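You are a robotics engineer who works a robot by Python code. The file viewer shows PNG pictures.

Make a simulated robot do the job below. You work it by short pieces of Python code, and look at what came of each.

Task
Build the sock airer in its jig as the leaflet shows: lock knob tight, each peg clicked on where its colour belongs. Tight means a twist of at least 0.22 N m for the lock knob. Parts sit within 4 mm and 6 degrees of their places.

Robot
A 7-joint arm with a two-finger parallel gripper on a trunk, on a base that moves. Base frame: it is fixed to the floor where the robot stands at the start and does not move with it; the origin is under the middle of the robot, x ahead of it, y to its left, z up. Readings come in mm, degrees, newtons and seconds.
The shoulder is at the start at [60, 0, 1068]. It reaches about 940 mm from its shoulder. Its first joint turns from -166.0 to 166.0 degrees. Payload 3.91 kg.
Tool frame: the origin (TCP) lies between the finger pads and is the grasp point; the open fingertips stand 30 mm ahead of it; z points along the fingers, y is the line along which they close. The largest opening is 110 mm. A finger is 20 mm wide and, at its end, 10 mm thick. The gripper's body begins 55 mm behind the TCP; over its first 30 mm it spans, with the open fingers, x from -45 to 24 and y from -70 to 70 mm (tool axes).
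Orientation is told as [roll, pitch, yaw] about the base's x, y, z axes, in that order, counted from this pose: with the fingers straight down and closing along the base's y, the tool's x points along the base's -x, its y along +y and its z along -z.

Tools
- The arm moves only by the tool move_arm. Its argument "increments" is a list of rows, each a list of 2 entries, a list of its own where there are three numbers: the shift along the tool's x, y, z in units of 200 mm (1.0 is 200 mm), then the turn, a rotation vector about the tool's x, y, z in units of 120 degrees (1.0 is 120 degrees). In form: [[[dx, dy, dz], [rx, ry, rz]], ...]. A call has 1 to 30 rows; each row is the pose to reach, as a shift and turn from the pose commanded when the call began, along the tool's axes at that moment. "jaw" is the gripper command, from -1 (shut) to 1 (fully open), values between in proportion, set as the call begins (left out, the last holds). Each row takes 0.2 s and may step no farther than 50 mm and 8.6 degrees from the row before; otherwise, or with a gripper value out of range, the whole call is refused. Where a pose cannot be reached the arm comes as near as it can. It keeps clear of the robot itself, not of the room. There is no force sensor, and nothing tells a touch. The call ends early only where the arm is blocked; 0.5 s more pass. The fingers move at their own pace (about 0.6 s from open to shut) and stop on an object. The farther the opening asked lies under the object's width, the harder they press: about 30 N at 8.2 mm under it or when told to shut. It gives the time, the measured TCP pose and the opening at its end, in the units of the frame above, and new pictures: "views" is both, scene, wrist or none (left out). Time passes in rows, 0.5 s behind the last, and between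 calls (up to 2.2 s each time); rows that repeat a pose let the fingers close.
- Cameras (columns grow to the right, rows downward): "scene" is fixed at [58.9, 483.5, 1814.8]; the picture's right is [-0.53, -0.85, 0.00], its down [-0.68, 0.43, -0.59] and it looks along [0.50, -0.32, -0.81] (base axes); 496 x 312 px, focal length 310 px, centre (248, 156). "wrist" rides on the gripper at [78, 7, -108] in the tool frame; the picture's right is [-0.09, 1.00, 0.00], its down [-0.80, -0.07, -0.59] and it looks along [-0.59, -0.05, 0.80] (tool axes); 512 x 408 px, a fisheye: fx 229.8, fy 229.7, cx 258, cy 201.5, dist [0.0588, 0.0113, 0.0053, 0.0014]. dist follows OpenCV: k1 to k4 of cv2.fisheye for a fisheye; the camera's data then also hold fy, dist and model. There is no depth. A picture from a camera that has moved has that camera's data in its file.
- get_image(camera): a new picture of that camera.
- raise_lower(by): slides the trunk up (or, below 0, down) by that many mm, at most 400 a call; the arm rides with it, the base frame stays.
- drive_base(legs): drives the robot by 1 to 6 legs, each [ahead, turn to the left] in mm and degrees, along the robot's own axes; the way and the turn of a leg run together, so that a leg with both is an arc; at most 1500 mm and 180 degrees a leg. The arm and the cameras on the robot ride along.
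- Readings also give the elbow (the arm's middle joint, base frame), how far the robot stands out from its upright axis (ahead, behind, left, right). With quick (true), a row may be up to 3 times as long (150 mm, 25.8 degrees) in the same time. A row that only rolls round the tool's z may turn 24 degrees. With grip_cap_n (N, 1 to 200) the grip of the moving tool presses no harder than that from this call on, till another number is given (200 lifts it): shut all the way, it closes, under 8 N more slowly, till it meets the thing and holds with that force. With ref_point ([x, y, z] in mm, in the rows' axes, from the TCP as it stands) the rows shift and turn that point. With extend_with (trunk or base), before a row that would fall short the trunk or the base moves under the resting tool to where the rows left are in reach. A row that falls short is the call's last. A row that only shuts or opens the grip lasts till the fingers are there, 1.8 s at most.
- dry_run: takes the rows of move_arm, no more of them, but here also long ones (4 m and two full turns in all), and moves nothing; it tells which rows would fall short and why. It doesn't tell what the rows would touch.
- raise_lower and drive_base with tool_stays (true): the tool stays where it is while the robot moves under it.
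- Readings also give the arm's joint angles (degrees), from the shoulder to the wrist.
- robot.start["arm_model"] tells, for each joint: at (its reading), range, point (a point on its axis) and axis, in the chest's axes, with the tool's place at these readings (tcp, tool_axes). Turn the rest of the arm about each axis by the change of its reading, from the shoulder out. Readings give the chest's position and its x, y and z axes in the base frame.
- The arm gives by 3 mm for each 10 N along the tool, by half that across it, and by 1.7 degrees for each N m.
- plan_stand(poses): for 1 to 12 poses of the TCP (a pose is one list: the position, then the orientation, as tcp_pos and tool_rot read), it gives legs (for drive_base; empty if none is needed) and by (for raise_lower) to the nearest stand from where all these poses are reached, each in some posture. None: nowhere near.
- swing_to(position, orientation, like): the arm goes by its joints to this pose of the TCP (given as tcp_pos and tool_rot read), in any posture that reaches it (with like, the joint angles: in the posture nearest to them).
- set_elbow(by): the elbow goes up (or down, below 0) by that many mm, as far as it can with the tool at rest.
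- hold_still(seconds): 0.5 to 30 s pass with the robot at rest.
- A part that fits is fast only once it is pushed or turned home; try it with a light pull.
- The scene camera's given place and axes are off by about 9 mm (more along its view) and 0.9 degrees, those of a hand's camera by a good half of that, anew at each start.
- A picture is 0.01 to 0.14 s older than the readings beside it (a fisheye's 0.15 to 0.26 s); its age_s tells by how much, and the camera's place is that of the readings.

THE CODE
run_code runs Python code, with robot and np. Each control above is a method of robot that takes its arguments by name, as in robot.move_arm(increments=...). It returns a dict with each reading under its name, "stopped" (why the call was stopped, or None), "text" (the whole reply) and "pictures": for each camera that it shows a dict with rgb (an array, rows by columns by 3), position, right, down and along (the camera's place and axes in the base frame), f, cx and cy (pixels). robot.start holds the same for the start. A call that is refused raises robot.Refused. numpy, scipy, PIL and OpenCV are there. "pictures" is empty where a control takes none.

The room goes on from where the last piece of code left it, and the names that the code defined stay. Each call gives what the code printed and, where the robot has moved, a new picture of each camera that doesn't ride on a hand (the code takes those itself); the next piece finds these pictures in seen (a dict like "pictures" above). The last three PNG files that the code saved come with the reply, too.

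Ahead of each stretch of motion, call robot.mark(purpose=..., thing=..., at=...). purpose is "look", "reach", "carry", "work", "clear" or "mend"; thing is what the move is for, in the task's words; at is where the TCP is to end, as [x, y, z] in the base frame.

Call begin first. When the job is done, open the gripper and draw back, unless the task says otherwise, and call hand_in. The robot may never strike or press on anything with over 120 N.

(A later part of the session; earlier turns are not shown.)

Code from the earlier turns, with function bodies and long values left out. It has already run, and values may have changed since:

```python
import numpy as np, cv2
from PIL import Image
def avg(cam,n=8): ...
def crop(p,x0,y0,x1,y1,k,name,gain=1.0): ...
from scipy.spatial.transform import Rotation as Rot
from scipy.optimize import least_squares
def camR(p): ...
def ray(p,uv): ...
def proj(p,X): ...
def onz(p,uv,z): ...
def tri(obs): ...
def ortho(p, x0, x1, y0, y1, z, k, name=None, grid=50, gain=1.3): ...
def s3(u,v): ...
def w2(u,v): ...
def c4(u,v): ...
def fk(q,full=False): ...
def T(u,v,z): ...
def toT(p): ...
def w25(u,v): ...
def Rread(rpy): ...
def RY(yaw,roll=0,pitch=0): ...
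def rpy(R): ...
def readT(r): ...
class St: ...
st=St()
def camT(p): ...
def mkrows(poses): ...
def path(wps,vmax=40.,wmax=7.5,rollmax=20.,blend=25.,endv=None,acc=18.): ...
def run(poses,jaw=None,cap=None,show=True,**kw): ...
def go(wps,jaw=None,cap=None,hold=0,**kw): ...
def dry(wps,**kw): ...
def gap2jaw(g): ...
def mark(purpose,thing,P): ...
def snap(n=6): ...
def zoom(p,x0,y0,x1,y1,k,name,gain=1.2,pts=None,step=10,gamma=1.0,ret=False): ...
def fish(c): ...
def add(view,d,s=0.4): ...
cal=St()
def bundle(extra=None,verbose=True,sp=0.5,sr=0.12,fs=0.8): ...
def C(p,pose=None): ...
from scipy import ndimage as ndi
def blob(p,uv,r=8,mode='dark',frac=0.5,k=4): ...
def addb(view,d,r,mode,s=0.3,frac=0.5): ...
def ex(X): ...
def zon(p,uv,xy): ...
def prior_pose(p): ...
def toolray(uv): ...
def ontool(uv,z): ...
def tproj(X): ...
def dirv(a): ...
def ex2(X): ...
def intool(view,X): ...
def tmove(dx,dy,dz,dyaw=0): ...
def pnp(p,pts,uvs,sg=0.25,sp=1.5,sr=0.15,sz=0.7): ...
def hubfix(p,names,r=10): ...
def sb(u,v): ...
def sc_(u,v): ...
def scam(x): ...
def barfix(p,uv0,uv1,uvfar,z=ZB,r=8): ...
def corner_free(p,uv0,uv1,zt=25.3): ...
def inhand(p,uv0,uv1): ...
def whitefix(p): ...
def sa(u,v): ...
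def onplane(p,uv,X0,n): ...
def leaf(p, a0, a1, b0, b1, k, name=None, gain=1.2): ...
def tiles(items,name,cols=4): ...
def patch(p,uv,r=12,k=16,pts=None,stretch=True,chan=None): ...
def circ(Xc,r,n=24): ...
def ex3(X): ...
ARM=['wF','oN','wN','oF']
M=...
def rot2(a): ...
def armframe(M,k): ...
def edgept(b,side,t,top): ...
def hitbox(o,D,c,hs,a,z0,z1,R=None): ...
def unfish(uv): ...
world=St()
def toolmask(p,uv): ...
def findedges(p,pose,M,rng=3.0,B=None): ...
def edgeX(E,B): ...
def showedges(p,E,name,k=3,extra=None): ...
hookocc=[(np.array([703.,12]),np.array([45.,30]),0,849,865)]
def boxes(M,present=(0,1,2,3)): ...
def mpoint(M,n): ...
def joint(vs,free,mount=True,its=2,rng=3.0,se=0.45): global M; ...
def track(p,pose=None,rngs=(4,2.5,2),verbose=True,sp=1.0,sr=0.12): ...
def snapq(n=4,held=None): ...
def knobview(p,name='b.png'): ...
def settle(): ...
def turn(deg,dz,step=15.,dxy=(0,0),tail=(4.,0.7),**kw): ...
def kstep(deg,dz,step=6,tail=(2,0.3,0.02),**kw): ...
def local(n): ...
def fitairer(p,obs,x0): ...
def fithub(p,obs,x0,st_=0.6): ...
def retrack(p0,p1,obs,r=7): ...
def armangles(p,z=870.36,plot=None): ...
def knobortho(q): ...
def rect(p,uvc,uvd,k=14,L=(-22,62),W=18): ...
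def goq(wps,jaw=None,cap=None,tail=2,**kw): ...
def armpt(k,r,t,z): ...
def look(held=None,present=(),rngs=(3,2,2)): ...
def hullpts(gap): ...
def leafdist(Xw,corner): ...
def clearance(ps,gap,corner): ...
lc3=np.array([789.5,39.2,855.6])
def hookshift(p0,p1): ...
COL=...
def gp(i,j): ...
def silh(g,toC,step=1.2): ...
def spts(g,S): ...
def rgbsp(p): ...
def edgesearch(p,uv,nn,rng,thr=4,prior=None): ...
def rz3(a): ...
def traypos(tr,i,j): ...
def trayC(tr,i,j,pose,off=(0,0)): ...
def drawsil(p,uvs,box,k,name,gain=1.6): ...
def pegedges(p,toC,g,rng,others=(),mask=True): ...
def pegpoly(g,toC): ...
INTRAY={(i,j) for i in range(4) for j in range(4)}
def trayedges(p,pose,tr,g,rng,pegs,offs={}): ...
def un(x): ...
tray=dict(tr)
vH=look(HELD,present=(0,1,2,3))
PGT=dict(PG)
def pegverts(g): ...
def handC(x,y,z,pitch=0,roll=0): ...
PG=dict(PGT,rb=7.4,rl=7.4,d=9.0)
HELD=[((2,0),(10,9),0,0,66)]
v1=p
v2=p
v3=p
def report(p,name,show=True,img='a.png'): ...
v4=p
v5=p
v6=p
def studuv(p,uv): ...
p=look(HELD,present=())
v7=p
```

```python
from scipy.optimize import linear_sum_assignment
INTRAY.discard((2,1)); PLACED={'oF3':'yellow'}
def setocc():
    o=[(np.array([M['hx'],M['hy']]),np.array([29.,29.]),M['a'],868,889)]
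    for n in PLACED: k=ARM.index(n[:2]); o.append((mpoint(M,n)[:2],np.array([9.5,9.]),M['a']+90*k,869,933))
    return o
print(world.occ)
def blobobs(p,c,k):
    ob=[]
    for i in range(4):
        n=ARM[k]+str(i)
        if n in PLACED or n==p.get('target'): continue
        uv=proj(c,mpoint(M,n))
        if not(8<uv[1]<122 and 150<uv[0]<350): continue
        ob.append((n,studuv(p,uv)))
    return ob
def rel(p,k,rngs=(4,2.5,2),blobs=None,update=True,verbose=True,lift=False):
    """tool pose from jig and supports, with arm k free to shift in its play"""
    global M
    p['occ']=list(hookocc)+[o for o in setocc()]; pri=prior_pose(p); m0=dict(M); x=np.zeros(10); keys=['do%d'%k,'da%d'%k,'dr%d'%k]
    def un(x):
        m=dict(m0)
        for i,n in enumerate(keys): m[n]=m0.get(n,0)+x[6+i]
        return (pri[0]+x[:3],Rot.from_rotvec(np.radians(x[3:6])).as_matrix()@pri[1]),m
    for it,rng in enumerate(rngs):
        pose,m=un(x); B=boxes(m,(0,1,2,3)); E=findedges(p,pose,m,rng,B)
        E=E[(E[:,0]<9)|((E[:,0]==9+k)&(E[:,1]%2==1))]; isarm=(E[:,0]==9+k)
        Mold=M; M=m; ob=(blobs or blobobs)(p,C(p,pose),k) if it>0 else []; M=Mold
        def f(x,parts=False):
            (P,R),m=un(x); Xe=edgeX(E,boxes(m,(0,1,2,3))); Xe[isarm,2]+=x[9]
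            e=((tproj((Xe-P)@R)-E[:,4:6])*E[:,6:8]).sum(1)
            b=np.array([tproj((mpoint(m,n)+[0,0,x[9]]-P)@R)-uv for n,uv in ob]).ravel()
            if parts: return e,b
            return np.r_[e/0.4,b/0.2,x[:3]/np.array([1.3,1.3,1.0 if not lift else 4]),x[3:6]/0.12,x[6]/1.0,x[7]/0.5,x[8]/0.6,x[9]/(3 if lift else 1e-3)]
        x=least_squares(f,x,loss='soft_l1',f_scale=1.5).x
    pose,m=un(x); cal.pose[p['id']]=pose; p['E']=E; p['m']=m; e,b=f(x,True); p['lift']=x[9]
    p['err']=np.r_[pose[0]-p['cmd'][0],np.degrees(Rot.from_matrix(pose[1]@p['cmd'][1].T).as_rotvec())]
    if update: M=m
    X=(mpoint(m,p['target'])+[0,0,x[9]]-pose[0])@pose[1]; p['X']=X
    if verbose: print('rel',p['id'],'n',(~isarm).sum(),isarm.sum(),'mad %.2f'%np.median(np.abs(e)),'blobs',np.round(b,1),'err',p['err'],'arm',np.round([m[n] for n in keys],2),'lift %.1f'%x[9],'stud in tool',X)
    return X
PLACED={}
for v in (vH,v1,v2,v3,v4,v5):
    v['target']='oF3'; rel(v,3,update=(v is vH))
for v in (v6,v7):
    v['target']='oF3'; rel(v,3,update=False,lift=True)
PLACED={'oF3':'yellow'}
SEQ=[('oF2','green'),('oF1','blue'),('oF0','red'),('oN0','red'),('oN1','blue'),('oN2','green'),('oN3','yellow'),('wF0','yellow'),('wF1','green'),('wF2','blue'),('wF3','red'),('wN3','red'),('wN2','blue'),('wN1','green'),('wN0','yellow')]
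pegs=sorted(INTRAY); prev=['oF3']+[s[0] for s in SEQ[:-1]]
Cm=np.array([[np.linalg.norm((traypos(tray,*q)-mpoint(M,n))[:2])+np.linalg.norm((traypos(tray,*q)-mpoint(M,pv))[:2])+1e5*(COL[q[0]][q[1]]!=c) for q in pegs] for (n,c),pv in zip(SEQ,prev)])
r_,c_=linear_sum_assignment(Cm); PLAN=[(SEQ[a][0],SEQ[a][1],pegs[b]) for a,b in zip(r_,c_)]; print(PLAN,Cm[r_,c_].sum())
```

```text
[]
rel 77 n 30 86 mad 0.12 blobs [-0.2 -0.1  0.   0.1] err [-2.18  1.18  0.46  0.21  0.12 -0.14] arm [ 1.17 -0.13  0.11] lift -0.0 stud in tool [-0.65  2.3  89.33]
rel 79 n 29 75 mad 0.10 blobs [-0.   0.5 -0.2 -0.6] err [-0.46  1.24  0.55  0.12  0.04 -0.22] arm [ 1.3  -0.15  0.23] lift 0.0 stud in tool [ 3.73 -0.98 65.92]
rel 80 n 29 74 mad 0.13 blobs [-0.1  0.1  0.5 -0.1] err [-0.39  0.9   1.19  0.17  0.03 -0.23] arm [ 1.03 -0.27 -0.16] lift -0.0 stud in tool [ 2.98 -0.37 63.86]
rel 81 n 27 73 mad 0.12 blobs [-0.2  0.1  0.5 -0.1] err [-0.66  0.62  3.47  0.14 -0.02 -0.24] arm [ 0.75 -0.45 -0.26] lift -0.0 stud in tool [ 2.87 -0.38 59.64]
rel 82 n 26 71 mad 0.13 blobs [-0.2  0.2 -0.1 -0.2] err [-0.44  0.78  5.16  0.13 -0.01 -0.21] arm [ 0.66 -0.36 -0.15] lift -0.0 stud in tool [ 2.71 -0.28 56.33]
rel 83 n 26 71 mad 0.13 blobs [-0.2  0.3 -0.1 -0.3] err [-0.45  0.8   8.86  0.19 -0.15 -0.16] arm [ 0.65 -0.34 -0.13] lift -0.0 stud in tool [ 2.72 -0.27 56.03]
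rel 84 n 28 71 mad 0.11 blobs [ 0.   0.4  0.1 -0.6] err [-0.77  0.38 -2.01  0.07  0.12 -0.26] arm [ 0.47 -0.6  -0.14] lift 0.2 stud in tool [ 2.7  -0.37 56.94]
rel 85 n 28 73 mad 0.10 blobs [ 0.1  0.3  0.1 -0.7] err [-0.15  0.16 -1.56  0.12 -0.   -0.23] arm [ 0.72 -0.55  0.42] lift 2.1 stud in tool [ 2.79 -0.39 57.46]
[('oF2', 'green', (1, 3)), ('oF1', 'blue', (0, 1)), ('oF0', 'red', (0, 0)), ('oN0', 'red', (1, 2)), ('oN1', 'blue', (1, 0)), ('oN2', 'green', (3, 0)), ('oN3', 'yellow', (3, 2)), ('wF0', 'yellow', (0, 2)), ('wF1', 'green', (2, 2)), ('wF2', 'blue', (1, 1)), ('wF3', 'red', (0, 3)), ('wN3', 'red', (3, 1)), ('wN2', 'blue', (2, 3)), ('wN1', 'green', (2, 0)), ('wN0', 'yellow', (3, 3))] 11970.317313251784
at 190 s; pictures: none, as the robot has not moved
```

```python
OPEN=gap2jaw(32); YP=-89.5
def obstacles(skip=()):
    o=[(q,traypos(tray,*q)[:2],9.5,911.) for q in INTRAY]+[(n,mpoint(M,n)[:2],9.5,932.) for n in PLACED]+[('knob',np.array([M['hx'],M['hy']]),29.,889.)]
    return [x for x in o if x[0] not in skip]
def pathclear(ps,gap,held,skip=()):
    ps=[(st.P,st.R)]+list(ps); g=gap/2
    pts=np.array([[x,s*y,z] for x in (-10,0,10) for s in (1,-1) for y,z in ((g,30),(g+10,30),(g+16,10))]+([[2+10*np.cos(a),10*np.sin(a),64] for a in np.arange(8)*np.pi/4] if held else [])+[[x,y,-55] for x in (-45,24) for y in (-70,0,70)])
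    best=(1e9,None)
    for (P0,R0_),(P1,R1) in zip(ps[:-1],ps[1:]):
        for t in np.linspace(0,1,9):
            W=(1-t)*(P0+pts@R0_.T)+t*(P1+pts@R1.T)
            for n,c,r,zt in obstacles(skip):
                d=np.hypot(np.maximum(np.linalg.norm(W[:,:2]-c,axis=1)-r,0),np.maximum(W[:,2]-zt,0)).min()
                if d<best[0]: best=(round(d,1),n)
    return best
def arc(tgt,Rt,z1,z2,held,gap,skip,slow=False,need=12):
    """up, across while turning, down; as low as is clear"""
    for add in range(0,60,4):
        a=np.r_[st.P[:2],z1+add]; b=np.r_[tgt[:2],z2+add]
        ps=path([(a,st.R),(b,Rt),(tgt,Rt)],blend=26,wmax=8.3,endv=4)
        cl=pathclear(ps,gap,held,skip)
        if cl[0]>=need: break
    print('arc add',add,'clear',cl,'rows',len(ps))
    assert cl[0]>=need
    return ps
def lower(z): run([(np.r_[st.P[:2],(st.P[2]+z)/2],st.R),(np.r_[st.P[:2],z],st.R)])
def to_peg(ij,col,last):
    mark('clear',PLACED[last]+' peg',st.P+[0,0,8])
    run([(st.P,st.R),(st.P+[0,0,1.0],st.R)],jaw=OPEN,show=False) if False else None
    tgt=traypos(tray,*ij)+[0,0,54.5]-RY(YP)@np.array([1.5,0,0])+TRAYERR
    mark('reach',col+' peg',tgt)
    P0=st.P.copy(); st.P=P0+[0,0,4.]
    try: ps=arc(tgt,RY(YP),P0[2]+52,968,False,32,(ij,last))
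    finally: st.P=P0
    # the peg just set and the next one are straddled: check that the way leaves and enters them from straight above
    for P,R in ps:
        if P[2]-30<932+6: assert min(np.linalg.norm(P[:2]-P0[:2]),np.linalg.norm(P[:2]-tgt[:2]))<3.5 or P[2]-30>911+8 and np.linalg.norm(P[:2]-P0[:2])>60,(P,)
    run([(P0,st.R),(P0+[0,0,4.],st.R)]+ps+[ps[-1]],jaw=OPEN)
TRAYERR=np.array([0.3,0.3,1.0])
def graspfit(ij,img='a.png'):
    p=snapq(n=4); pri=prior_pose(p); x=np.zeros(8)
    def un(x): return (pri[0]+x[:3],Rot.from_rotvec(np.radians(x[3:6])).as_matrix()@pri[1]),{ij:x[6:8]}
    for rng in (4,2.5,1.5):
        pose,offs=un(x); E=trayedges(p,pose,tray,PGT,rng,INTRAY,offs)
        def f(x):
            pose,offs=un(x)
            return np.concatenate([((fish(trayC(tray,*k,pose,offs.get(k,(0,0)))(spts(PGT,S)))-uv)*nn).sum(1)/(0.5 if k==ij else 1.0) for k,(S,uv,nn) in E.items()]+[x[:3]/np.array([1.5,1.5,0.7]),x[3:6]/0.1,x[6:]/0.4])
        s=least_squares(f,x,loss='soft_l1'); x=s.x
    pose,offs=un(x); cal.pose[p['id']]=pose; X=(traypos(tray,*ij)+np.r_[offs[ij],0]-pose[0])@pose[1]
    p['peg']=X; c=np.round(tproj([X[0]+6,X[1],30])).astype(int)
    print('grasp view',p['id'],'pegs',len(E),'n',len(E[ij][0]),'mad %.2f'%np.median(np.abs(s.fun[:-8])),'err',pose[0]-st.P,'off',offs[ij],'peg in tool',X,'rgb',p['rgb'][c[1]-3:c[1]+4,c[0]-3:c[0]+4].mean((0,1)).round())
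    if img: drawsil(p,[silh(PGT,trayC(tray,*k,pose,offs.get(k,(0,0))),step=2.5)[1] for k in E],(60,10,480,250),3,img)
    return p
lower(933.6)
to_peg((1,3),'green','oF3')
vg=graspfit((1,3))
```

```text
t190.8 n2 cmd [ 757.38 -132.5   933.6 ] [  0.    0.  -44.6] err [ 0.11 -1.14  0.7 ] [ 0.21 -0.07 -0.2 ] gap 11.1 q [-26.1, 43.5, -32.4, 91.4, 27.6, 53.2, 28.9] trunk 97.0
arc add 0 clear (np.float64(23.5), (0, 3)) rows 14
t194.8 n17 cmd [ 616.19 -466.08  913.9 ] [  0.    0.  -89.5] err [-1.74 -0.45 -1.2 ] [ 0.2 -0.1 -0.1] gap 32.3 q [4.6, 42.7, -41.9, 103.8, 37.3, 48.5, 24.7] trunk 97.0
grasp view 86 pegs 9 n 85 mad 0.34 err [-1.56 -0.17 -1.51] off [0.03 0.24] peg in tool [ 1.42  1.3  54.  ] rgb [25. 57. 23.]
at 195 s; pictures: scene, a.png
```

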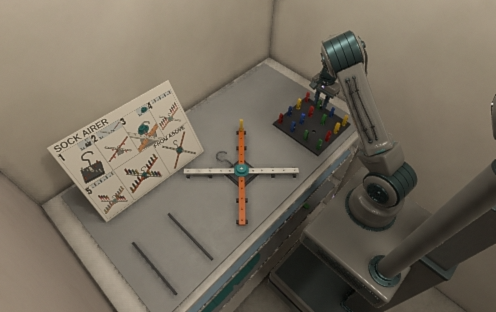

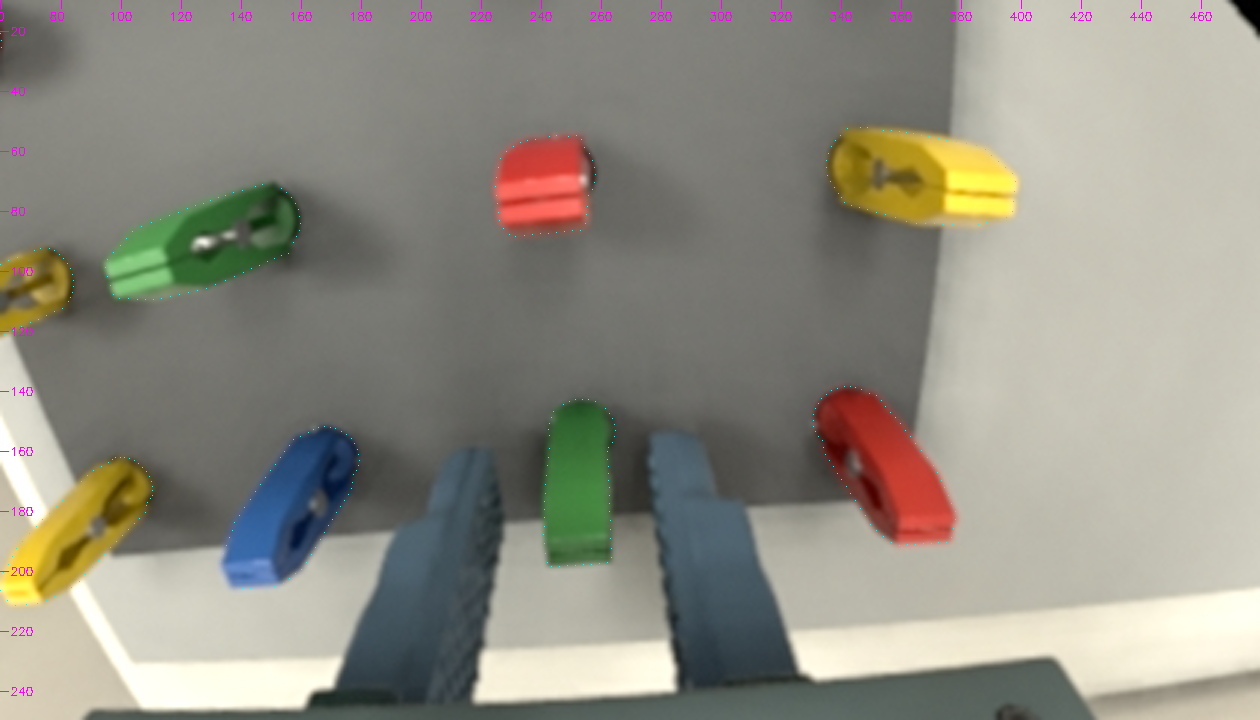

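```python
YAW={'oF':-44.55,'oN':-44.55,'wF':-134.55,'wN':-134.55}
HOVERR={k:np.array([-0.7,0.8,0.6]) for k in YAW}
class Cur: pass
cur=Cur()
def carry(name,col,ij,vg,hov=5.0):
    k=ARM.index(name[:2]); cur.name,cur.col,cur.k=name,col,k
    cur.X=np.array([vg['peg'][0]+0.5,-0.3,vg['peg'][2]+8.9])     # centre of the foot in the tool frame
    Rt=RY(YAW[name[:2]]+M['da%d'%k]*0.5+0.2); S=mpoint(M,name)
    tgt=S+[0,0,hov]-Rt@cur.X-HOVERR[name[:2]]
    r=run([(st.P,st.R)],jaw=-1); assert 10<r['finger_gap']<12.5
    INTRAY.discard(ij)
    mark('carry',col+' peg',tgt-[0,0,hov+7])
    ps=arc(tgt,Rt,984,984,True,12,())
    run(ps+[ps[-1]])
    return hover()
def apex(p):
    S,uv,nn=silh(PG,handC(cur.X[0]-0.35,cur.X[1]+0.2,cur.X[2]-8.9),step=0.8); e,gm=edgesearch(p,uv,nn,2.0,thr=2)
    a=(uv[:,1]<uv[:,1].min()+1.5); t=uv[:,1]>uv[:,1].max()-1.5
    return np.nanmedian(e[a]),np.nanmedian(e[t]),uv
def hover(img='a.png'):
    p=snapq(n=6,held=HELD); p['target']=cur.name; X=rel(p,cur.k); cur.p=p
    ea,et,uv=apex(p); cur.d=X-cur.X
    print('foot edge %.2f top edge %.2f px;'%(ea,et),'stud from foot',cur.d)
    c=C(p); n=cur.name[:2]; pts=np.vstack([proj(c,circ(mpoint(M,n+str(i)),3,12)) for i in range(4) if n+str(i)!=cur.name]+[uv[::3]])
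    it=[patch(p,q,r=14,k=10,pts=pts) for q in [proj(c,mpoint(M,n+str(i))) for i in range(4)] if 14<q[1]<115]
    E=p['E']; im=zoom(p,130,0,380,210,2,None,gain=1.1,step=50,ret=True)
    for u,v in E[:,4:6]: cv2.circle(im,(int((u-130+.5)*2),int((v+.5)*2)),1,(0,255,255),-1)
    if img: Image.fromarray(np.hstack([np.pad(a,((0,504-a.shape[0]),(0,4),(0,0))) for a in it[:2]+[patch(p,(251,165),r=36,k=7,pts=pts),im]])).save(img)
    return p
TRAYERR=np.array([1.4,0.3,1.2])
print(apex.__name__); cur.X=np.array([2.71,-0.3,63.07]); print('first peg',[np.round(apex(v)[:2],2) for v in (vH,v1,v2,v5)])
h=carry('oF2','green',(1,3),vg)
```

```text
apex
first peg [array([ 0.42, -0.73]), array([ 0.18, -0.69]), array([ 0.47, -0.69]), array([ 0.49, -0.71])]
t195.6 n1 cmd [ 616.19 -466.08  913.9 ] [  0.    0.  -89.5] err [-1.54 -0.5  -1.4 ] [ 0.2 -0.1 -0.1] gap 11.3 q [4.6, 42.7, -41.8, 103.8, 37.4, 48.5, 24.7] trunk 97.0
arc add 4 clear (np.float64(12.9), (1, 2)) rows 15
t198.9 n16 cmd [ 729.8  -103.01  944.44] [  0.     0.   -44.41] err [-0.75 -0.48 -0.34] [ 0.    0.   -0.29] gap 11.3 q [-30.8, 39.4, -32.5, 97.0, 25.9, 51.2, 32.2] trunk 97.0
rel 87 n 23 76 mad 0.11 blobs [ 0.2  0.  -0.  -0. ] err [-0.02  0.74  1.69  0.   -0.05 -0.21] arm [ 1.01 -0.37 -0.04] lift -0.0 stud in tool [ 2.63 -1.47 68.99]
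foot edge -0.45 top edge -0.65 px; stud from foot [ 0.71 -1.17  6.09]
at 199 s; pictures: scene, a.png
```

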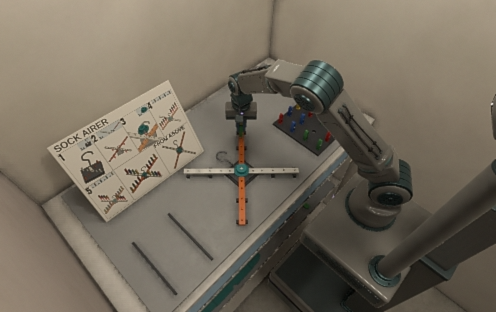

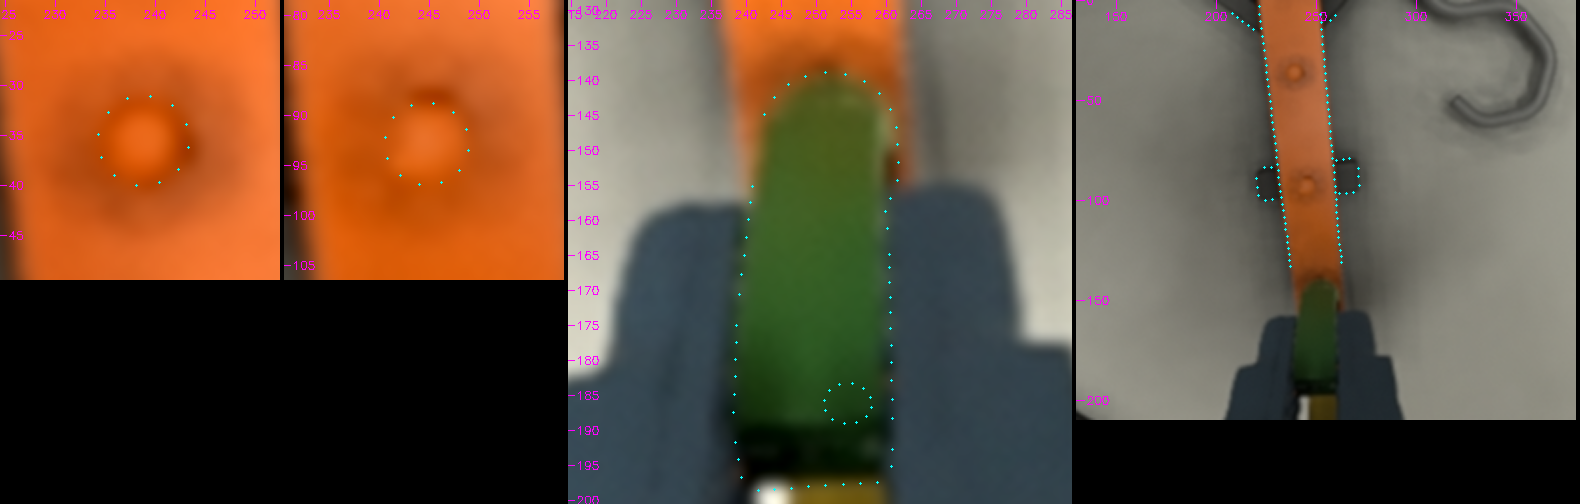

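```python
def rgbsp(p):
    if 'sp3l' not in p: p['sp3l']=[ndi.spline_filter(255*(p['rgb'][...,i].astype(float)/255)**LIN,3) for i in range(3)]
    return p['sp3l']
def apex(p):
    global LIN
    S,uv,nn=silh(PG,handC(cur.X[0]-0.35,cur.X[1]+0.2,cur.X[2]-8.9),step=0.8); LIN=2.2; q=dict(rgb=p['rgb']); e,gm=edgesearch(q,uv,nn,2.0,thr=1); LIN=1.0
    a=(uv[:,1]<uv[:,1].min()+1.5); t=uv[:,1]>uv[:,1].max()-1.5
    return np.nanmedian(e[a]),np.nanmedian(e[t]),uv
LIN=1.0
print('green',np.round(apex(h)[:2],2)); X_=cur.X; cur.X=np.array([2.71,-0.3,63.07]); print('first peg',[np.round(apex(v)[:2],2) for v in (vH,v1,v2,v5)]); cur.X=X_
def enter(depth=4.0):
    dx,dy,dz=cur.d; cur.seat=st.P[2]-dz-6.8      # commanded height at which the foot meets the arm
    mark('work',cur.col+' peg',[*tmove(dx,dy,0)[0][:2],cur.seat])
    run([tmove(dx*0.8,dy*0.8,-dz*0.35),tmove(dx,dy,-dz*0.7),tmove(dx,dy,-dz-0.2),tmove(dx,dy,-dz-depth*0.7),tmove(dx,dy,-dz-depth)])
    p=snapq(n=4,held=HELD); p['target']=cur.name; X=rel(p,cur.k); cur.d=X-cur.X; print('stud from foot',cur.d,'edges',np.round(apex(p)[:2],2)); return p
e=enter()
```

```text
green [-0.13 -0.07]
first peg [array([ 0.31, -0.19]), array([ 0.01, -0.17]), array([ 0.26, -0.17]), array([ 0.63, -0.2 ])]
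t200.2 n5 cmd [ 728.48 -103.35  934.34] [  0.     0.   -44.41] err [-0.8  -0.32  3.36] [ 0.07 -0.07 -0.29] gap 11.3 q [-30.6, 39.8, -32.1, 97.5, 26.3, 50.2, 31.9] trunk 97.0
rel 88 n 23 73 mad 0.09 blobs [-0.2 -0.1  0.7  0.1] err [-0.    0.88  3.81  0.07 -0.03 -0.26] arm [ 1.12 -0.28 -0.05] lift -0.0 stud in tool [ 1.79 -0.12 61.02]
stud from foot [-0.13  0.18 -1.88] edges [-0.13 -0.08]
at 200 s; pictures: scene
```

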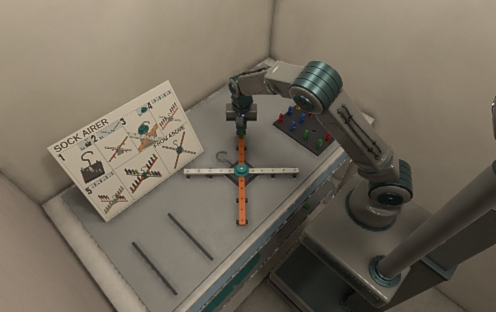

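```python
def armimg(p,q,k):
    """how far the arm moved away from the hand between two pictures (mm), by matching its top face"""
    m=p['m']; P,R=cal.pose[p['id']]; o,aa=armframe(m,k); r0=m['s0']+m['ds']*int(cur.name[2]); 
    sgn=np.sign(((P+R@cal.CP)[:2]-mpoint(m,cur.name)[:2])@dirv(aa))
    rs=r0+sgn*np.arange(11,95,0.7); rs=rs[(rs>33)&(rs<214)]; ts=np.arange(-12.6,12.7,0.7)
    Rr,Tt=np.meshgrid(rs,ts,indexing='ij'); Rr,Tt=Rr.ravel(),Tt.ravel()
    keep=~((np.abs(Tt)>8.5)&((np.abs(Rr-m['r1'])<11)|(np.abs(Rr-m['r2'])<11)|(Rr<80)))
    Rr,Tt=Rr[keep],Tt[keep]
    Xt=(np.c_[o+Rr[:,None]*dirv(aa)+Tt[:,None]*dirv(aa+90),np.full(len(Rr),m['zt'])]-P)@R
    def hp(v): g=np.log(v['rgb'].mean(2)+20); return ndi.gaussian_filter(g,0.7)-ndi.gaussian_filter(g,3.5)
    A,B=hp(p),hp(q); sm=lambda I,uv:ndi.map_coordinates(I,[uv[:,1],uv[:,0]],order=3,mode='nearest')
    uv0=tproj(Xt); ok=uv0[:,1]>3; Xt=Xt[ok]; a=sm(A,uv0[ok])
    f=lambda x:np.r_[(sm(B,tproj(Xt+np.c_[np.full(len(Xt),x[0]),x[1]+x[3]*Xt[:,0]/80,np.full(len(Xt),x[2])]))*(1+x[4])-a)/0.01,x[0]/0.02]
    s=least_squares(f,np.zeros(5),loss='soft_l1',diff_step=None,x_scale=[1,1,1,1,.1]); return s.x[2]
def press(over=8.3,up=4.6,img='a.png'):
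    dx,dy=cur.d[:2]*0.5; D=st.P[2]-(cur.seat-over)
    run([tmove(dx,dy,-D*0.35),tmove(dx,dy,-D*0.75),tmove(dx,dy,-D*0.97),tmove(dx,dy,-D)])
    a=snapq(n=6,held=HELD); a['target']=cur.name; X=rel(a,cur.k); ins=cur.X[2]-X[2]
    print('pressed: stud in by %.1f mm, force about %.0f N'%(ins,3.3*(a['err'][2]-0.9)),'edges',np.round(apex(a)[:2],2)); cur.a=a
    if not 5.6<ins<8.5: print('NOT HOME'); return False
    U=over+up+0.4
    run([tmove(0,0,U*0.4),tmove(0,0,U*0.8),tmove(0,0,U),tmove(0,0,U)])
    b=snapq(n=6,held=HELD); b['target']=cur.name; rel(b,cur.k,update=False,lift=True); cur.b=b
    rise=cal.pose[b['id']][0][2]-cal.pose[a['id']][0][2]; slip=armimg(a,b,cur.k)
    print('pull: hand rose %.1f mm, arm fell behind by %.2f mm'%(rise,slip))
    tiles([zoom(v,195,10,305,170,5,None,gain=1.15,step=20,ret=True) for v in (a,b)],img,cols=2)
    ok=rise>2.3 and slip<1.0; print('HOLDS' if ok else 'CHECK'); return ok
cur_=cur.name; cur.name='oF3'; print('test: v5->v7 %.2f, v5->v3 %.2f (3.6), v5->v2 %.2f (7.8)'%(armimg(v5,v7,3),armimg(v5,v3,3),armimg(v5,v2,3))); cur.name=cur_
ok=press()
```

```text
test: v5->v7 0.49, v5->v3 2.18 (3.6), v5->v2 6.61 (7.8)
t201.1 n4 cmd [ 728.59 -103.34  923.24] [  0.     0.   -44.41] err [-0.25 -0.6  10.36] [ 0.   -0.57 -0.39] gap 11.3 q [-30.3, 40.2, -31.7, 97.7, 26.7, 49.4, 31.7] trunk 97.0
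rel 89 n 23 71 mad 0.08 blobs [ 0.1 -0.2 -0.1  0.2] err [-0.39  0.93 10.4   0.05 -0.36 -0.3 ] arm [ 1.07 -0.22 -0.34] lift -0.0 stud in tool [ 2.07 -0.11 56.5 ]
pressed: stud in by 6.4 mm, force about 31 N edges [ 0.07 -0.05]
t202.0 n4 cmd [ 728.59 -103.34  936.54] [  0.     0.   -44.41] err [-0.79  0.57 -0.84] [-0.07 -0.21 -0.29] gap 11.3 q [-30.6, 39.8, -31.9, 97.6, 26.2, 50.0, 32.1] trunk 97.0
rel 90 n 22 71 mad 0.09 blobs [ 0.1 -0.1  0.1  0.1] err [-0.45  1.2  -2.21 -0.04 -0.11 -0.25] arm [ 0.7  -0.14 -0.62] lift -0.2 stud in tool [ 2.01 -0.22 57.43]
pull: hand rose 0.7 mm, arm fell behind by 0.10 mm
CHECK
at 202 s; pictures: scene, a.png
```

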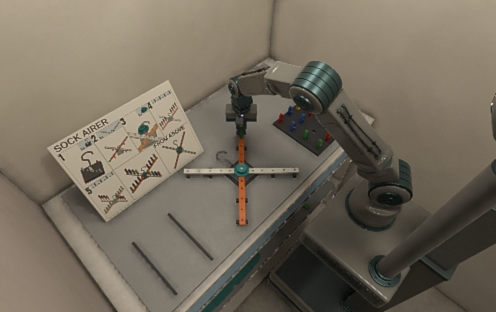

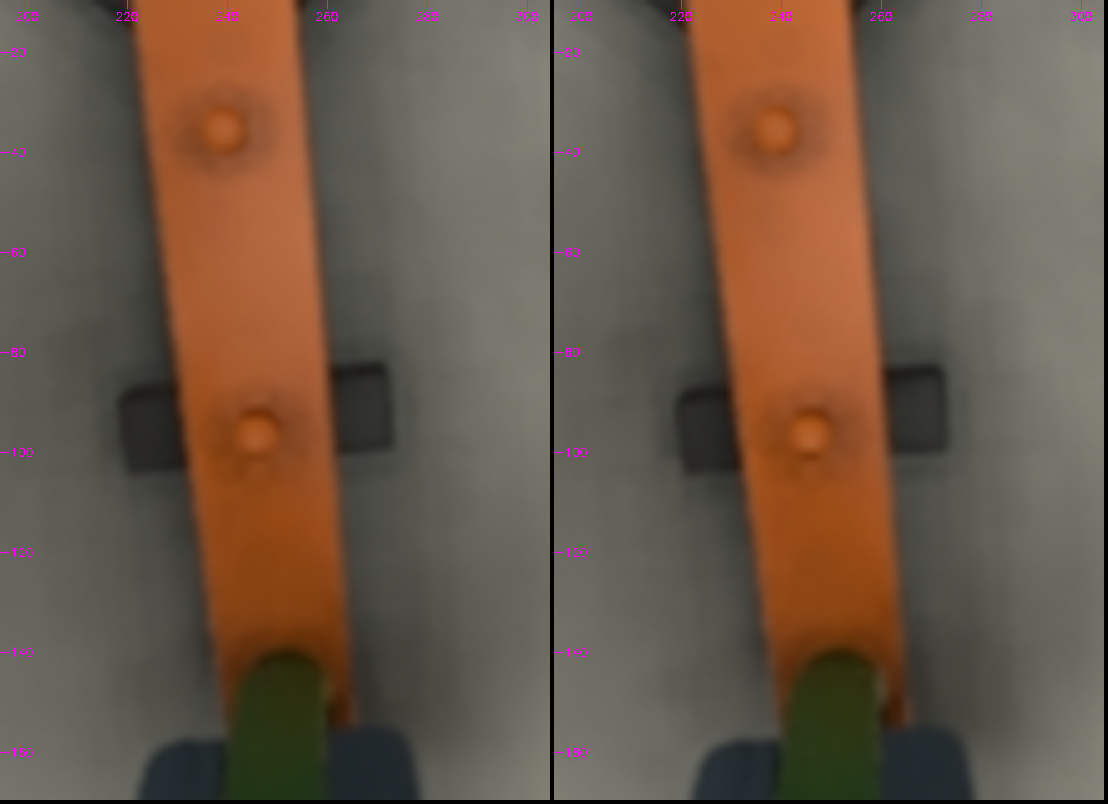

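```python
b=snapq(n=6,held=HELD); b['target']=cur.name; rel(b,cur.k,update=False,lift=True)
print(cal.pose[b['id']][0][2]-cal.pose[cur.a['id']][0][2],armimg(cur.a,b,cur.k),b['fromcam'][0],cur.b['fromcam'][0],cur.a['fromcam'][0])
```

```text
rel 91 n 23 71 mad 0.09 blobs [ 0.1 -0.1  0.   0.1] err [-0.49  1.17 -2.34 -0.04 -0.11 -0.27] arm [ 0.7  -0.16 -0.63] lift -0.3 stud in tool [ 2.01 -0.22 57.35]
0.5541239850442707 0.14567633870963254 [ 728.32 -103.17  936.78] [ 728.32 -103.17  936.78] [ 728.51 -103.27  933.22]
at 202 s; pictures: none, as the robot has not moved
```

```python
def to_peg(ij,col):
    last=cur.name; PLACED[last]=cur.col
    lower(cal.pose[cur.a['id']][0][2]-0.5)
    mark('clear',cur.col+' peg',st.P)
    r=run([(st.P,st.R)],jaw=OPEN,show=False); assert r['finger_gap']>28
    tgt=traypos(tray,*ij)+[0,0,54.5]-RY(YP)@np.array([1.5,0,0])+TRAYERR
    mark('reach',col+' peg',tgt); P0=st.P.copy()
    ps=arc(tgt,RY(YP),P0[2]+56,968,False,32,(ij,last))
    for P,R in ps:
        d0,d1=np.linalg.norm(P[:2]-P0[:2]),np.linalg.norm(P[:2]-tgt[:2])
        if P[2]-30<938 and d0<60: assert d0<3.5,P
        if P[2]-30<917: assert min(d0,d1)<3.5,P
    run(ps+[ps[-1]])
    return graspfit(ij)
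def press(over=8.0,up=4.0,img='b.png'):
    dx,dy=cur.d[:2]*0.5; D=st.P[2]-(cur.seat-over)
    run([tmove(dx,dy,-D*0.35),tmove(dx,dy,-D*0.75),tmove(dx,dy,-D*0.97),tmove(dx,dy,-D)])
    return check(up,img)
def check(up=4.0,img='b.png'):
    a=snapq(n=6,held=HELD); a['target']=cur.name; X=rel(a,cur.k); ins=cur.X[2]-X[2]
    print('pressed: stud in by %.1f mm, force about %.0f N'%(ins,3.3*(a['err'][2]-0.9)),'edges',np.round(apex(a)[:2],2)); cur.a=a
    if not 5.6<ins<8.5: print('NOT HOME'); return False
    U=a['err'][2]+up
    run([tmove(0,0,U*0.4),tmove(0,0,U*0.8),tmove(0,0,U),tmove(0,0,U)])
    b=snapq(n=6,held=HELD); b['target']=cur.name; rel(b,cur.k,update=False,lift=True); cur.b=b
    rise=cal.pose[b['id']][0][2]-cal.pose[a['id']][0][2]; slip=armimg(a,b,cur.k)
    print('pull: aim %.1f mm up, hand rose %.1f mm (readings %.1f, %.1f), arm fell behind by %.2f mm'%(up,rise,b['read'][0][2]-a['read'][0][2],b['fromcam'][0][2]-a['fromcam'][0][2],slip))
    tiles([zoom(v,195,10,305,170,4,None,gain=1.15,step=20,ret=True) for v in (a,b)],img,cols=2)
    ok=slip<0.8; print('HOLDS' if ok else 'CHECK'); return ok
vg=to_peg((0,1),'blue')
```

```text
t202.6 n2 cmd [ 728.59 -103.34  933.15] [  0.     0.   -44.41] err [-0.16 -0.21  0.85] [ 0.   -0.14 -0.29] gap 11.3 q [-30.4, 40.0, -31.8, 97.7, 26.3, 49.7, 31.9] trunk 97.0
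arc add 0 clear (np.float64(19.7), 'oF3') rows 11
t205.7 n12 cmd [ 681.6  -345.25  914.1 ] [  0.    0.  -89.5] err [-0.66  0.57 -1.8 ] [0.2 0.  0.1] gap 32.1 q [-10.6, 42.8, -41.3, 103.2, 37.0, 48.5, 40.5] trunk 97.0
grasp view 92 pegs 10 n 84 mad 0.24 err [0.03 1.32 0.31] off [0.25 0.47] peg in tool [-0.05 -1.14 56.01] rgb [16. 31. 58.]
at 206 s; pictures: scene, a.png
```

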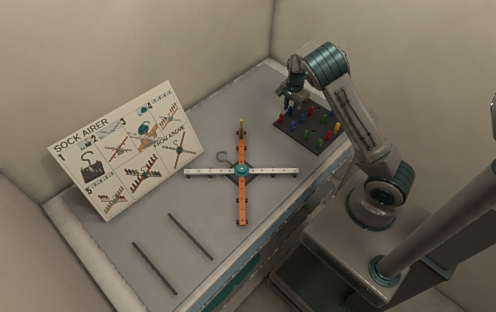

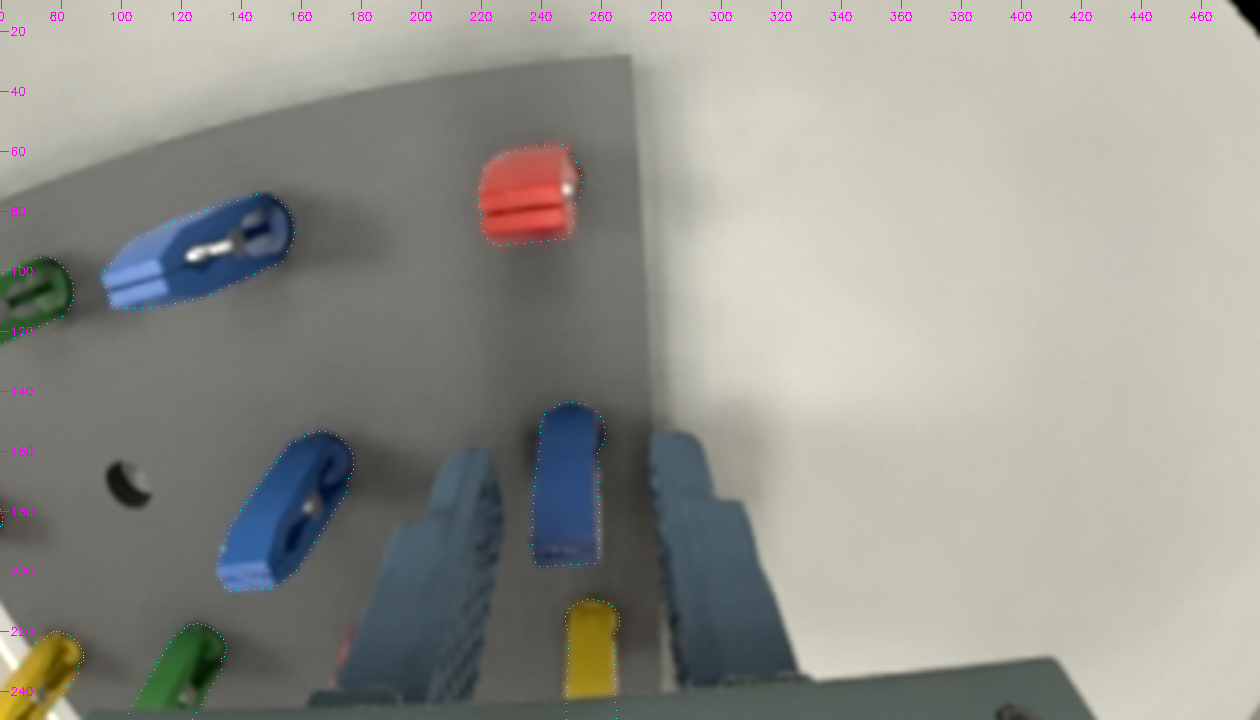

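```python
HOVERR['oF']=np.array([-0.2,0.9,1.0]); TRAYERR=np.array([0.7,0.,0.7])
h=carry('oF1','blue',(0,1),vg,hov=4.5)
```

```text
t206.3 n1 cmd [ 681.6  -345.25  914.1 ] [  0.    0.  -89.5] err [-0.66  0.57 -1.7 ] [ 0.2 -0.1  0.1] gap 10.8 q [-10.6, 42.7, -41.3, 103.2, 37.1, 48.5, 40.5] trunk 97.0
arc add 20 clear (np.float64(12.6), 'oF2') rows 13
t209.4 n14 cmd [699.38 -73.85 945.55] [  0.     0.   -44.46] err [-2.21 -1.01 -1.25] [-0.    0.14 -0.34] gap 10.8 q [-36.0, 36.2, -33.2, 102.9, 25.6, 48.6, 35.2] trunk 97.0
rel 93 n 78 62 mad 0.10 blobs [0.1 0. ] err [-2.22 -0.59 -1.47 -0.04  0.13 -0.27] arm [ 0.7  -0.08 -0.63] lift -0.0 stud in tool [ 0.27  2.14 66.93]
foot edge -1.26 top edge 2.12 px; stud from foot [-0.17  2.44  2.02]
at 209 s; pictures: scene, a.png
```

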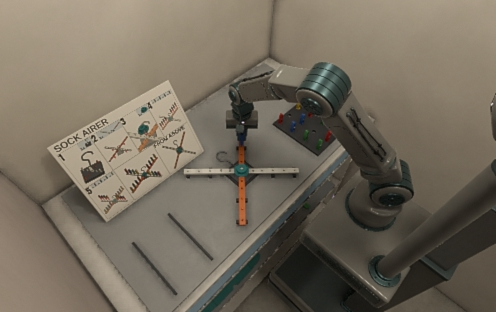

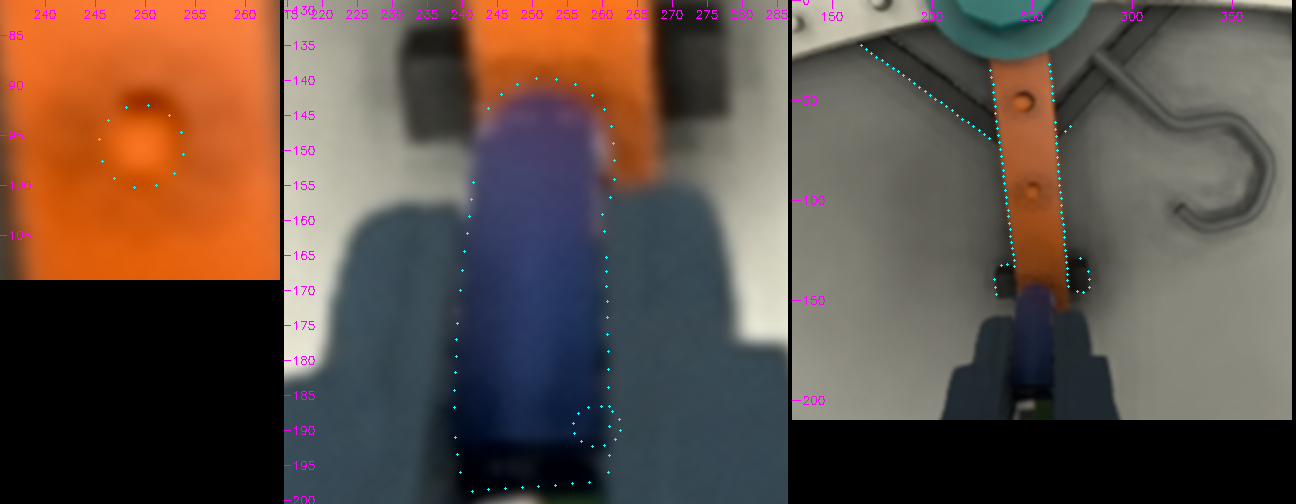

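```python
cur.X=cur.X+[0,0,-2.2]; print(np.round(apex(h)[:2],2))
run([tmove(0,0.6,-1.6),tmove(0,1.0,-3.0),tmove(0,1.1,-3.6)])
h=hover()
```

```text
[-0.3  -0.08]
t210.5 n3 cmd [700.15 -73.06 941.95] [  0.     0.   -44.46] err [-0.44 -1.08 -0.15] [-0.    0.14 -0.34] gap 10.8 q [-35.9, 36.7, -32.9, 102.6, 25.8, 48.4, 35.3] trunk 97.0
rel 94 n 78 58 mad 0.11 blobs [ 0.2 -0. ] err [-0.7   0.59 -1.07 -0.06  0.12 -0.3 ] arm [ 0.95  0.04 -0.7 ] lift 0.0 stud in tool [ 0.61 -0.45 63.74]
foot edge -0.64 top edge -0.05 px; stud from foot [ 0.17 -0.15  1.03]
at 210 s; pictures: scene, a.png
```

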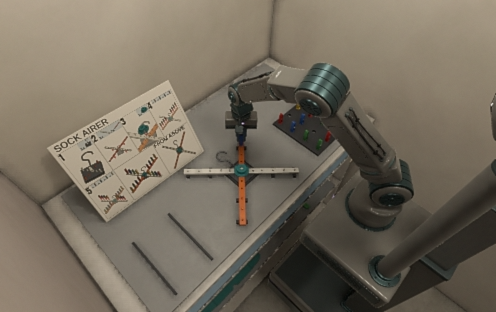

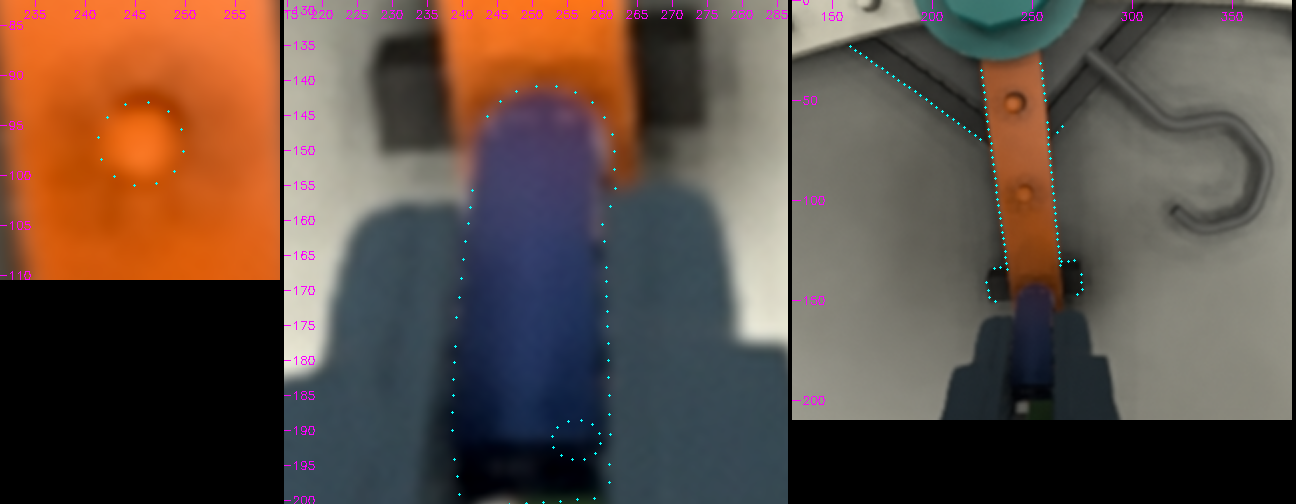

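```python
def push(img='b.png'):
    dx,dy,dz=cur.d; seat=M['zt']+cur.X[2]; D=st.P[2]-(seat-9.3)
    mark('work',cur.col+' peg',[*tmove(dx,dy,0)[0][:2],seat])
    zs=[z for z in ([dz*0.45,dz*0.85] if dz>2.5 else [])]+[dz+1.5,dz+5]
    zs+=list(zs[-1]+(D-zs[-1])*np.array([0.45,0.82,0.98,1]))
    run([tmove(dx*(0.85 if i==0 else 1),dy*(0.85 if i==0 else 1),-z) for i,z in enumerate(zs)])
    return check(img=img)
ok=push()
```

```text
t211.7 n6 cmd [699.92 -73.06 923.77] [  0.     0.   -44.46] err [-2.15 -0.61  9.23] [ 0.21 -0.21  0.06] gap 10.8 q [-35.2, 37.5, -32.1, 102.7, 26.4, 47.3, 34.4] trunk 97.0
rel 95 n 73 56 mad 0.09 blobs [-0. -0.] err [-0.96  0.09  9.51  0.18 -0.12  0.05] arm [ 0.78 -0.06 -0.46] lift -0.0 stud in tool [ 0.39 -0.41 56.14]
pressed: stud in by 6.6 mm, force about 28 N edges [-0.05 -0.07]
t213.0 n4 cmd [699.92 -73.06 937.28] [  0.     0.   -44.46] err [ 0.18 -1.18 -0.58] [0.14 0.   0.16] gap 10.8 q [-35.4, 37.1, -32.3, 102.7, 25.9, 47.8, 34.7] trunk 97.0
rel 96 n 72 56 mad 0.10 blobs [-0.2  0. ] err [-0.47  0.25 -1.28  0.05  0.06  0.18] arm [ 0.98 -0.05 -0.31] lift 1.8 stud in tool [ 0.43 -0.45 57.05]
pull: aim 4.0 mm up, hand rose 2.7 mm (readings 3.7, 4.6), arm fell behind by 0.16 mm
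HOLDS
at 213 s; pictures: scene, b.png
```

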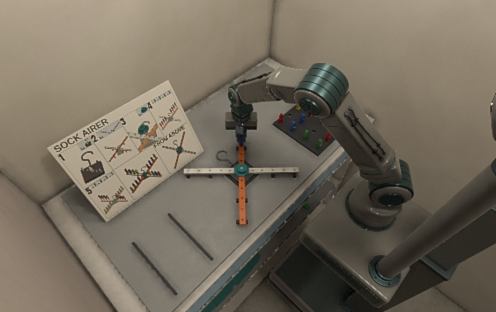

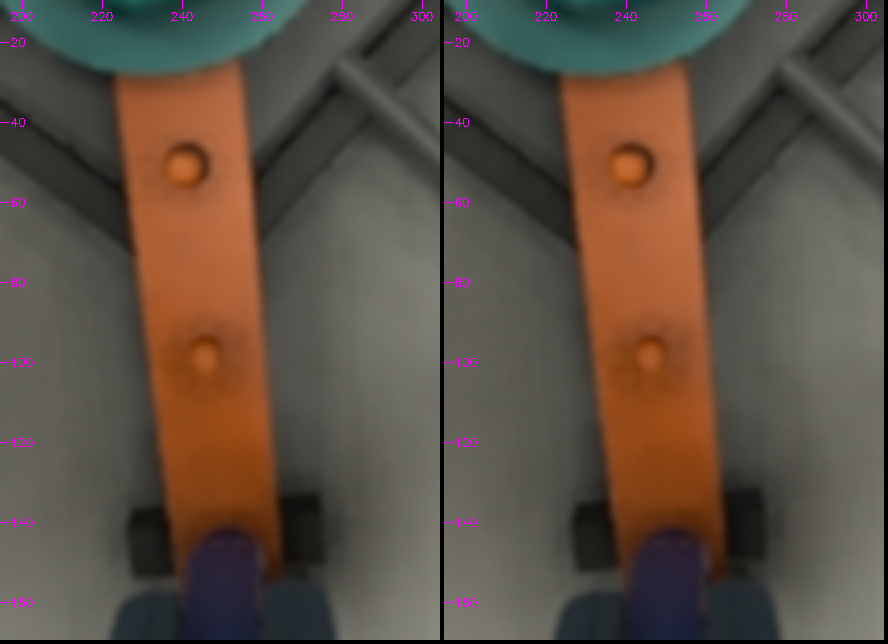

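```python
_mpoint=mpoint
PINOFF={}
def mpoint(M,n):
    if len(n)==3 and n[2]=='p':
        k=ARM.index(n[:2]); o,aa=armframe(M,k); d=PINOFF.get(n,(0,0))
        return np.r_[o+dirv(aa)*(43.0+d[0]+M.get('dr%d'%k,0))+dirv(aa+90)*d[1],M['zo']]
    return _mpoint(M,n)
for v in (h,cur.a):
    c=C(v); X=mpoint(v['m'],'oFp'); uv=studuv(v,proj(c,X)); Y=onz(c,uv,X[2]); aa=armframe(v['m'],3)[1]
    d=((Y-X)[:2]@dirv(aa),(Y-X)[:2]@dirv(aa+90)); print(uv,d)
PINOFF['oFp']=d
def blobobs(p,c,k):
    ob=[]
    for i in '0123p':
        n=ARM[k]+i
        if n in PLACED or n==p.get('target') or (i=='p' and n not in PINOFF): continue
        uv=proj(c,mpoint(M,n))
        if not(8<uv[1]<122 and 150<uv[0]<350): continue
        ob.append((n,studuv(p,uv)))
    return ob
def arc(tgt,Rt,z1,z2,held,gap,skip,need=12):
    """up, across while turning, down with a soft stop; as low as is clear"""
    for add in range(0,60,4):
        a=np.r_[st.P[:2],z1+add]; b=np.r_[tgt[:2],z2+add]
        ps=path([(a,st.R),(b,Rt),(tgt+[0,0,9],Rt)],blend=24,wmax=8.3,endv=12)+[(tgt+[0,0,z],Rt) for z in (3.8,1.1,0)]
        cl=pathclear(ps,gap,held,skip)
        if cl[0]>=need: break
    print('arc add',add,'clear',cl,'rows',len(ps))
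    assert cl[0]>=need
    return ps
def to_peg(ij,col):
    last=cur.name; PLACED[last]=cur.col
    lower(cal.pose[cur.a['id']][0][2]-0.5)
    mark('clear',cur.col+' peg',st.P)
    r=run([(st.P,st.R)],jaw=OPEN,show=False); assert r['finger_gap']>28
    tgt=traypos(tray,*ij)+[0,0,54.3]-RY(YP)@np.array([1.3,-0.3,0])+TRAYERR
    mark('reach',col+' peg',tgt); P0=st.P.copy()
    ps=arc(tgt,RY(YP),P0[2]+56,968,False,32,(ij,last))
    for P,R in ps:
        d0,d1=np.linalg.norm(P[:2]-P0[:2]),np.linalg.norm(P[:2]-tgt[:2])
        if P[2]-30<938 and d0<60: assert d0<3.5,P
        if P[2]-30<917: assert min(d0,d1)<3.5,P
    run(ps)
    return graspfit(ij)
def carry(name,col,ij,vg,hov=4.0):
    k=ARM.index(name[:2]); cur.name,cur.col,cur.k=name,col,k
    r=run([(st.P,st.R)],jaw=-1); assert 10<r['finger_gap']<12.5
    vc=graspfit(ij,img=None,closed=True); cur.vc=vc
    cur.X=np.array([vc['peg'][0]+0.5,-0.3,vc['peg'][2]+8.9])     # centre of the foot in the tool frame
    Rt=RY(YAW[name[:2]]+M['da%d'%k]*0.5+0.2); S=mpoint(M,name)
    tgt=S+[0,0,hov]-Rt@cur.X-HOVERR[name[:2]]
    INTRAY.discard(ij)
    mark('carry',col+' peg',tgt-[0,0,hov+7])
    ps=arc(tgt,Rt,984,984,True,12,())
    if name[:2]=='wF': print('leaflet',clearance(ps,12,lc3))
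    run(ps)
    return hover()
def graspfit(ij,img='a.png',closed=False):
    p=snapq(n=4); pri=prior_pose(p); x=np.zeros(8)
    def un(x): return (pri[0]+x[:3],Rot.from_rotvec(np.radians(x[3:6])).as_matrix()@pri[1]),{ij:x[6:8]}
    for rng in (4,2.5,1.5):
        pose,offs=un(x); E=trayedges(p,pose,tray,PGT,rng,INTRAY,offs)
        if closed:
            S,uv,nn=pegedges(p,trayC(tray,*ij,pose,offs[ij]),PGT,rng,mask=False); m=(np.abs(nn[:,1])>0.8)&(np.abs(uv[:,0]-251)<7); E[ij]=(S[m],uv[m],nn[m])
        def f(x):
            pose,offs=un(x)
            return np.concatenate([((fish(trayC(tray,*k,pose,offs.get(k,(0,0)))(spts(PGT,S)))-uv)*nn).sum(1)/(0.5 if k==ij else 1.0) for k,(S,uv,nn) in E.items()]+[x[:3]/np.array([1.5,1.5,0.7]),x[3:6]/0.1,x[6:]/0.4])
        s=least_squares(f,x,loss='soft_l1'); x=s.x
    pose,offs=un(x); cal.pose[p['id']]=pose; X=(traypos(tray,*ij)+np.r_[offs[ij],0]-pose[0])@pose[1]
    p['peg']=X; c=np.round(tproj([X[0]+6,X[1],30])).astype(int)
    print('grasp view',p['id'],'pegs',len(E),'n',len(E[ij][0]),'mad %.2f'%np.median(np.abs(s.fun[:-8])),'err',pose[0]-st.P,'off',offs[ij],'peg in tool',X,'rgb',p['rgb'][c[1]-3:c[1]+4,c[0]-3:c[0]+4].mean((0,1)).round())
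    if img: drawsil(p,[silh(PGT,trayC(tray,*k,pose,offs.get(k,(0,0))),step=2.5)[1] for k in E],(60,10,480,250),2,img)
    return p
print(lc3)
TRAYERR=np.array([0.5,0.,0.2])
vg=to_peg((0,0),'red')
```

```text
[239.74  51.69] (np.float64(0.2967370059744215), np.float64(-0.5391999945023273))
[240.04  51.74] (np.float64(0.14565385658864002), np.float64(-0.42925916956656907))
[789.5  39.2 855.6]
t213.6 n2 cmd [699.92 -73.06 932.78] [  0.     0.   -44.46] err [ 1.27 -0.52  1.12] [ 0.07 -0.07  0.16] gap 10.8 q [-35.3, 37.4, -32.1, 102.7, 26.1, 47.5, 34.6] trunk 97.0
arc add 0 clear (np.float64(21.7), 'oF2') rows 13
t217.0 n13 cmd [ 680.52 -285.19  912.9 ] [  0.    0.  -89.5] err [ 0.56 -0.62 -0.3 ] [0.1 0.2 0. ] gap 32.1 q [-18.5, 41.2, -42.2, 106.7, 37.3, 47.1, 46.0] trunk 97.0
grasp view 97 pegs 5 n 85 mad 0.23 err [0.88 0.68 1.97] off [0.07 0.08] peg in tool [ 0.65 -1.59 56.47] rgb [85. 23. 18.]
at 217 s; pictures: scene, a.png
```

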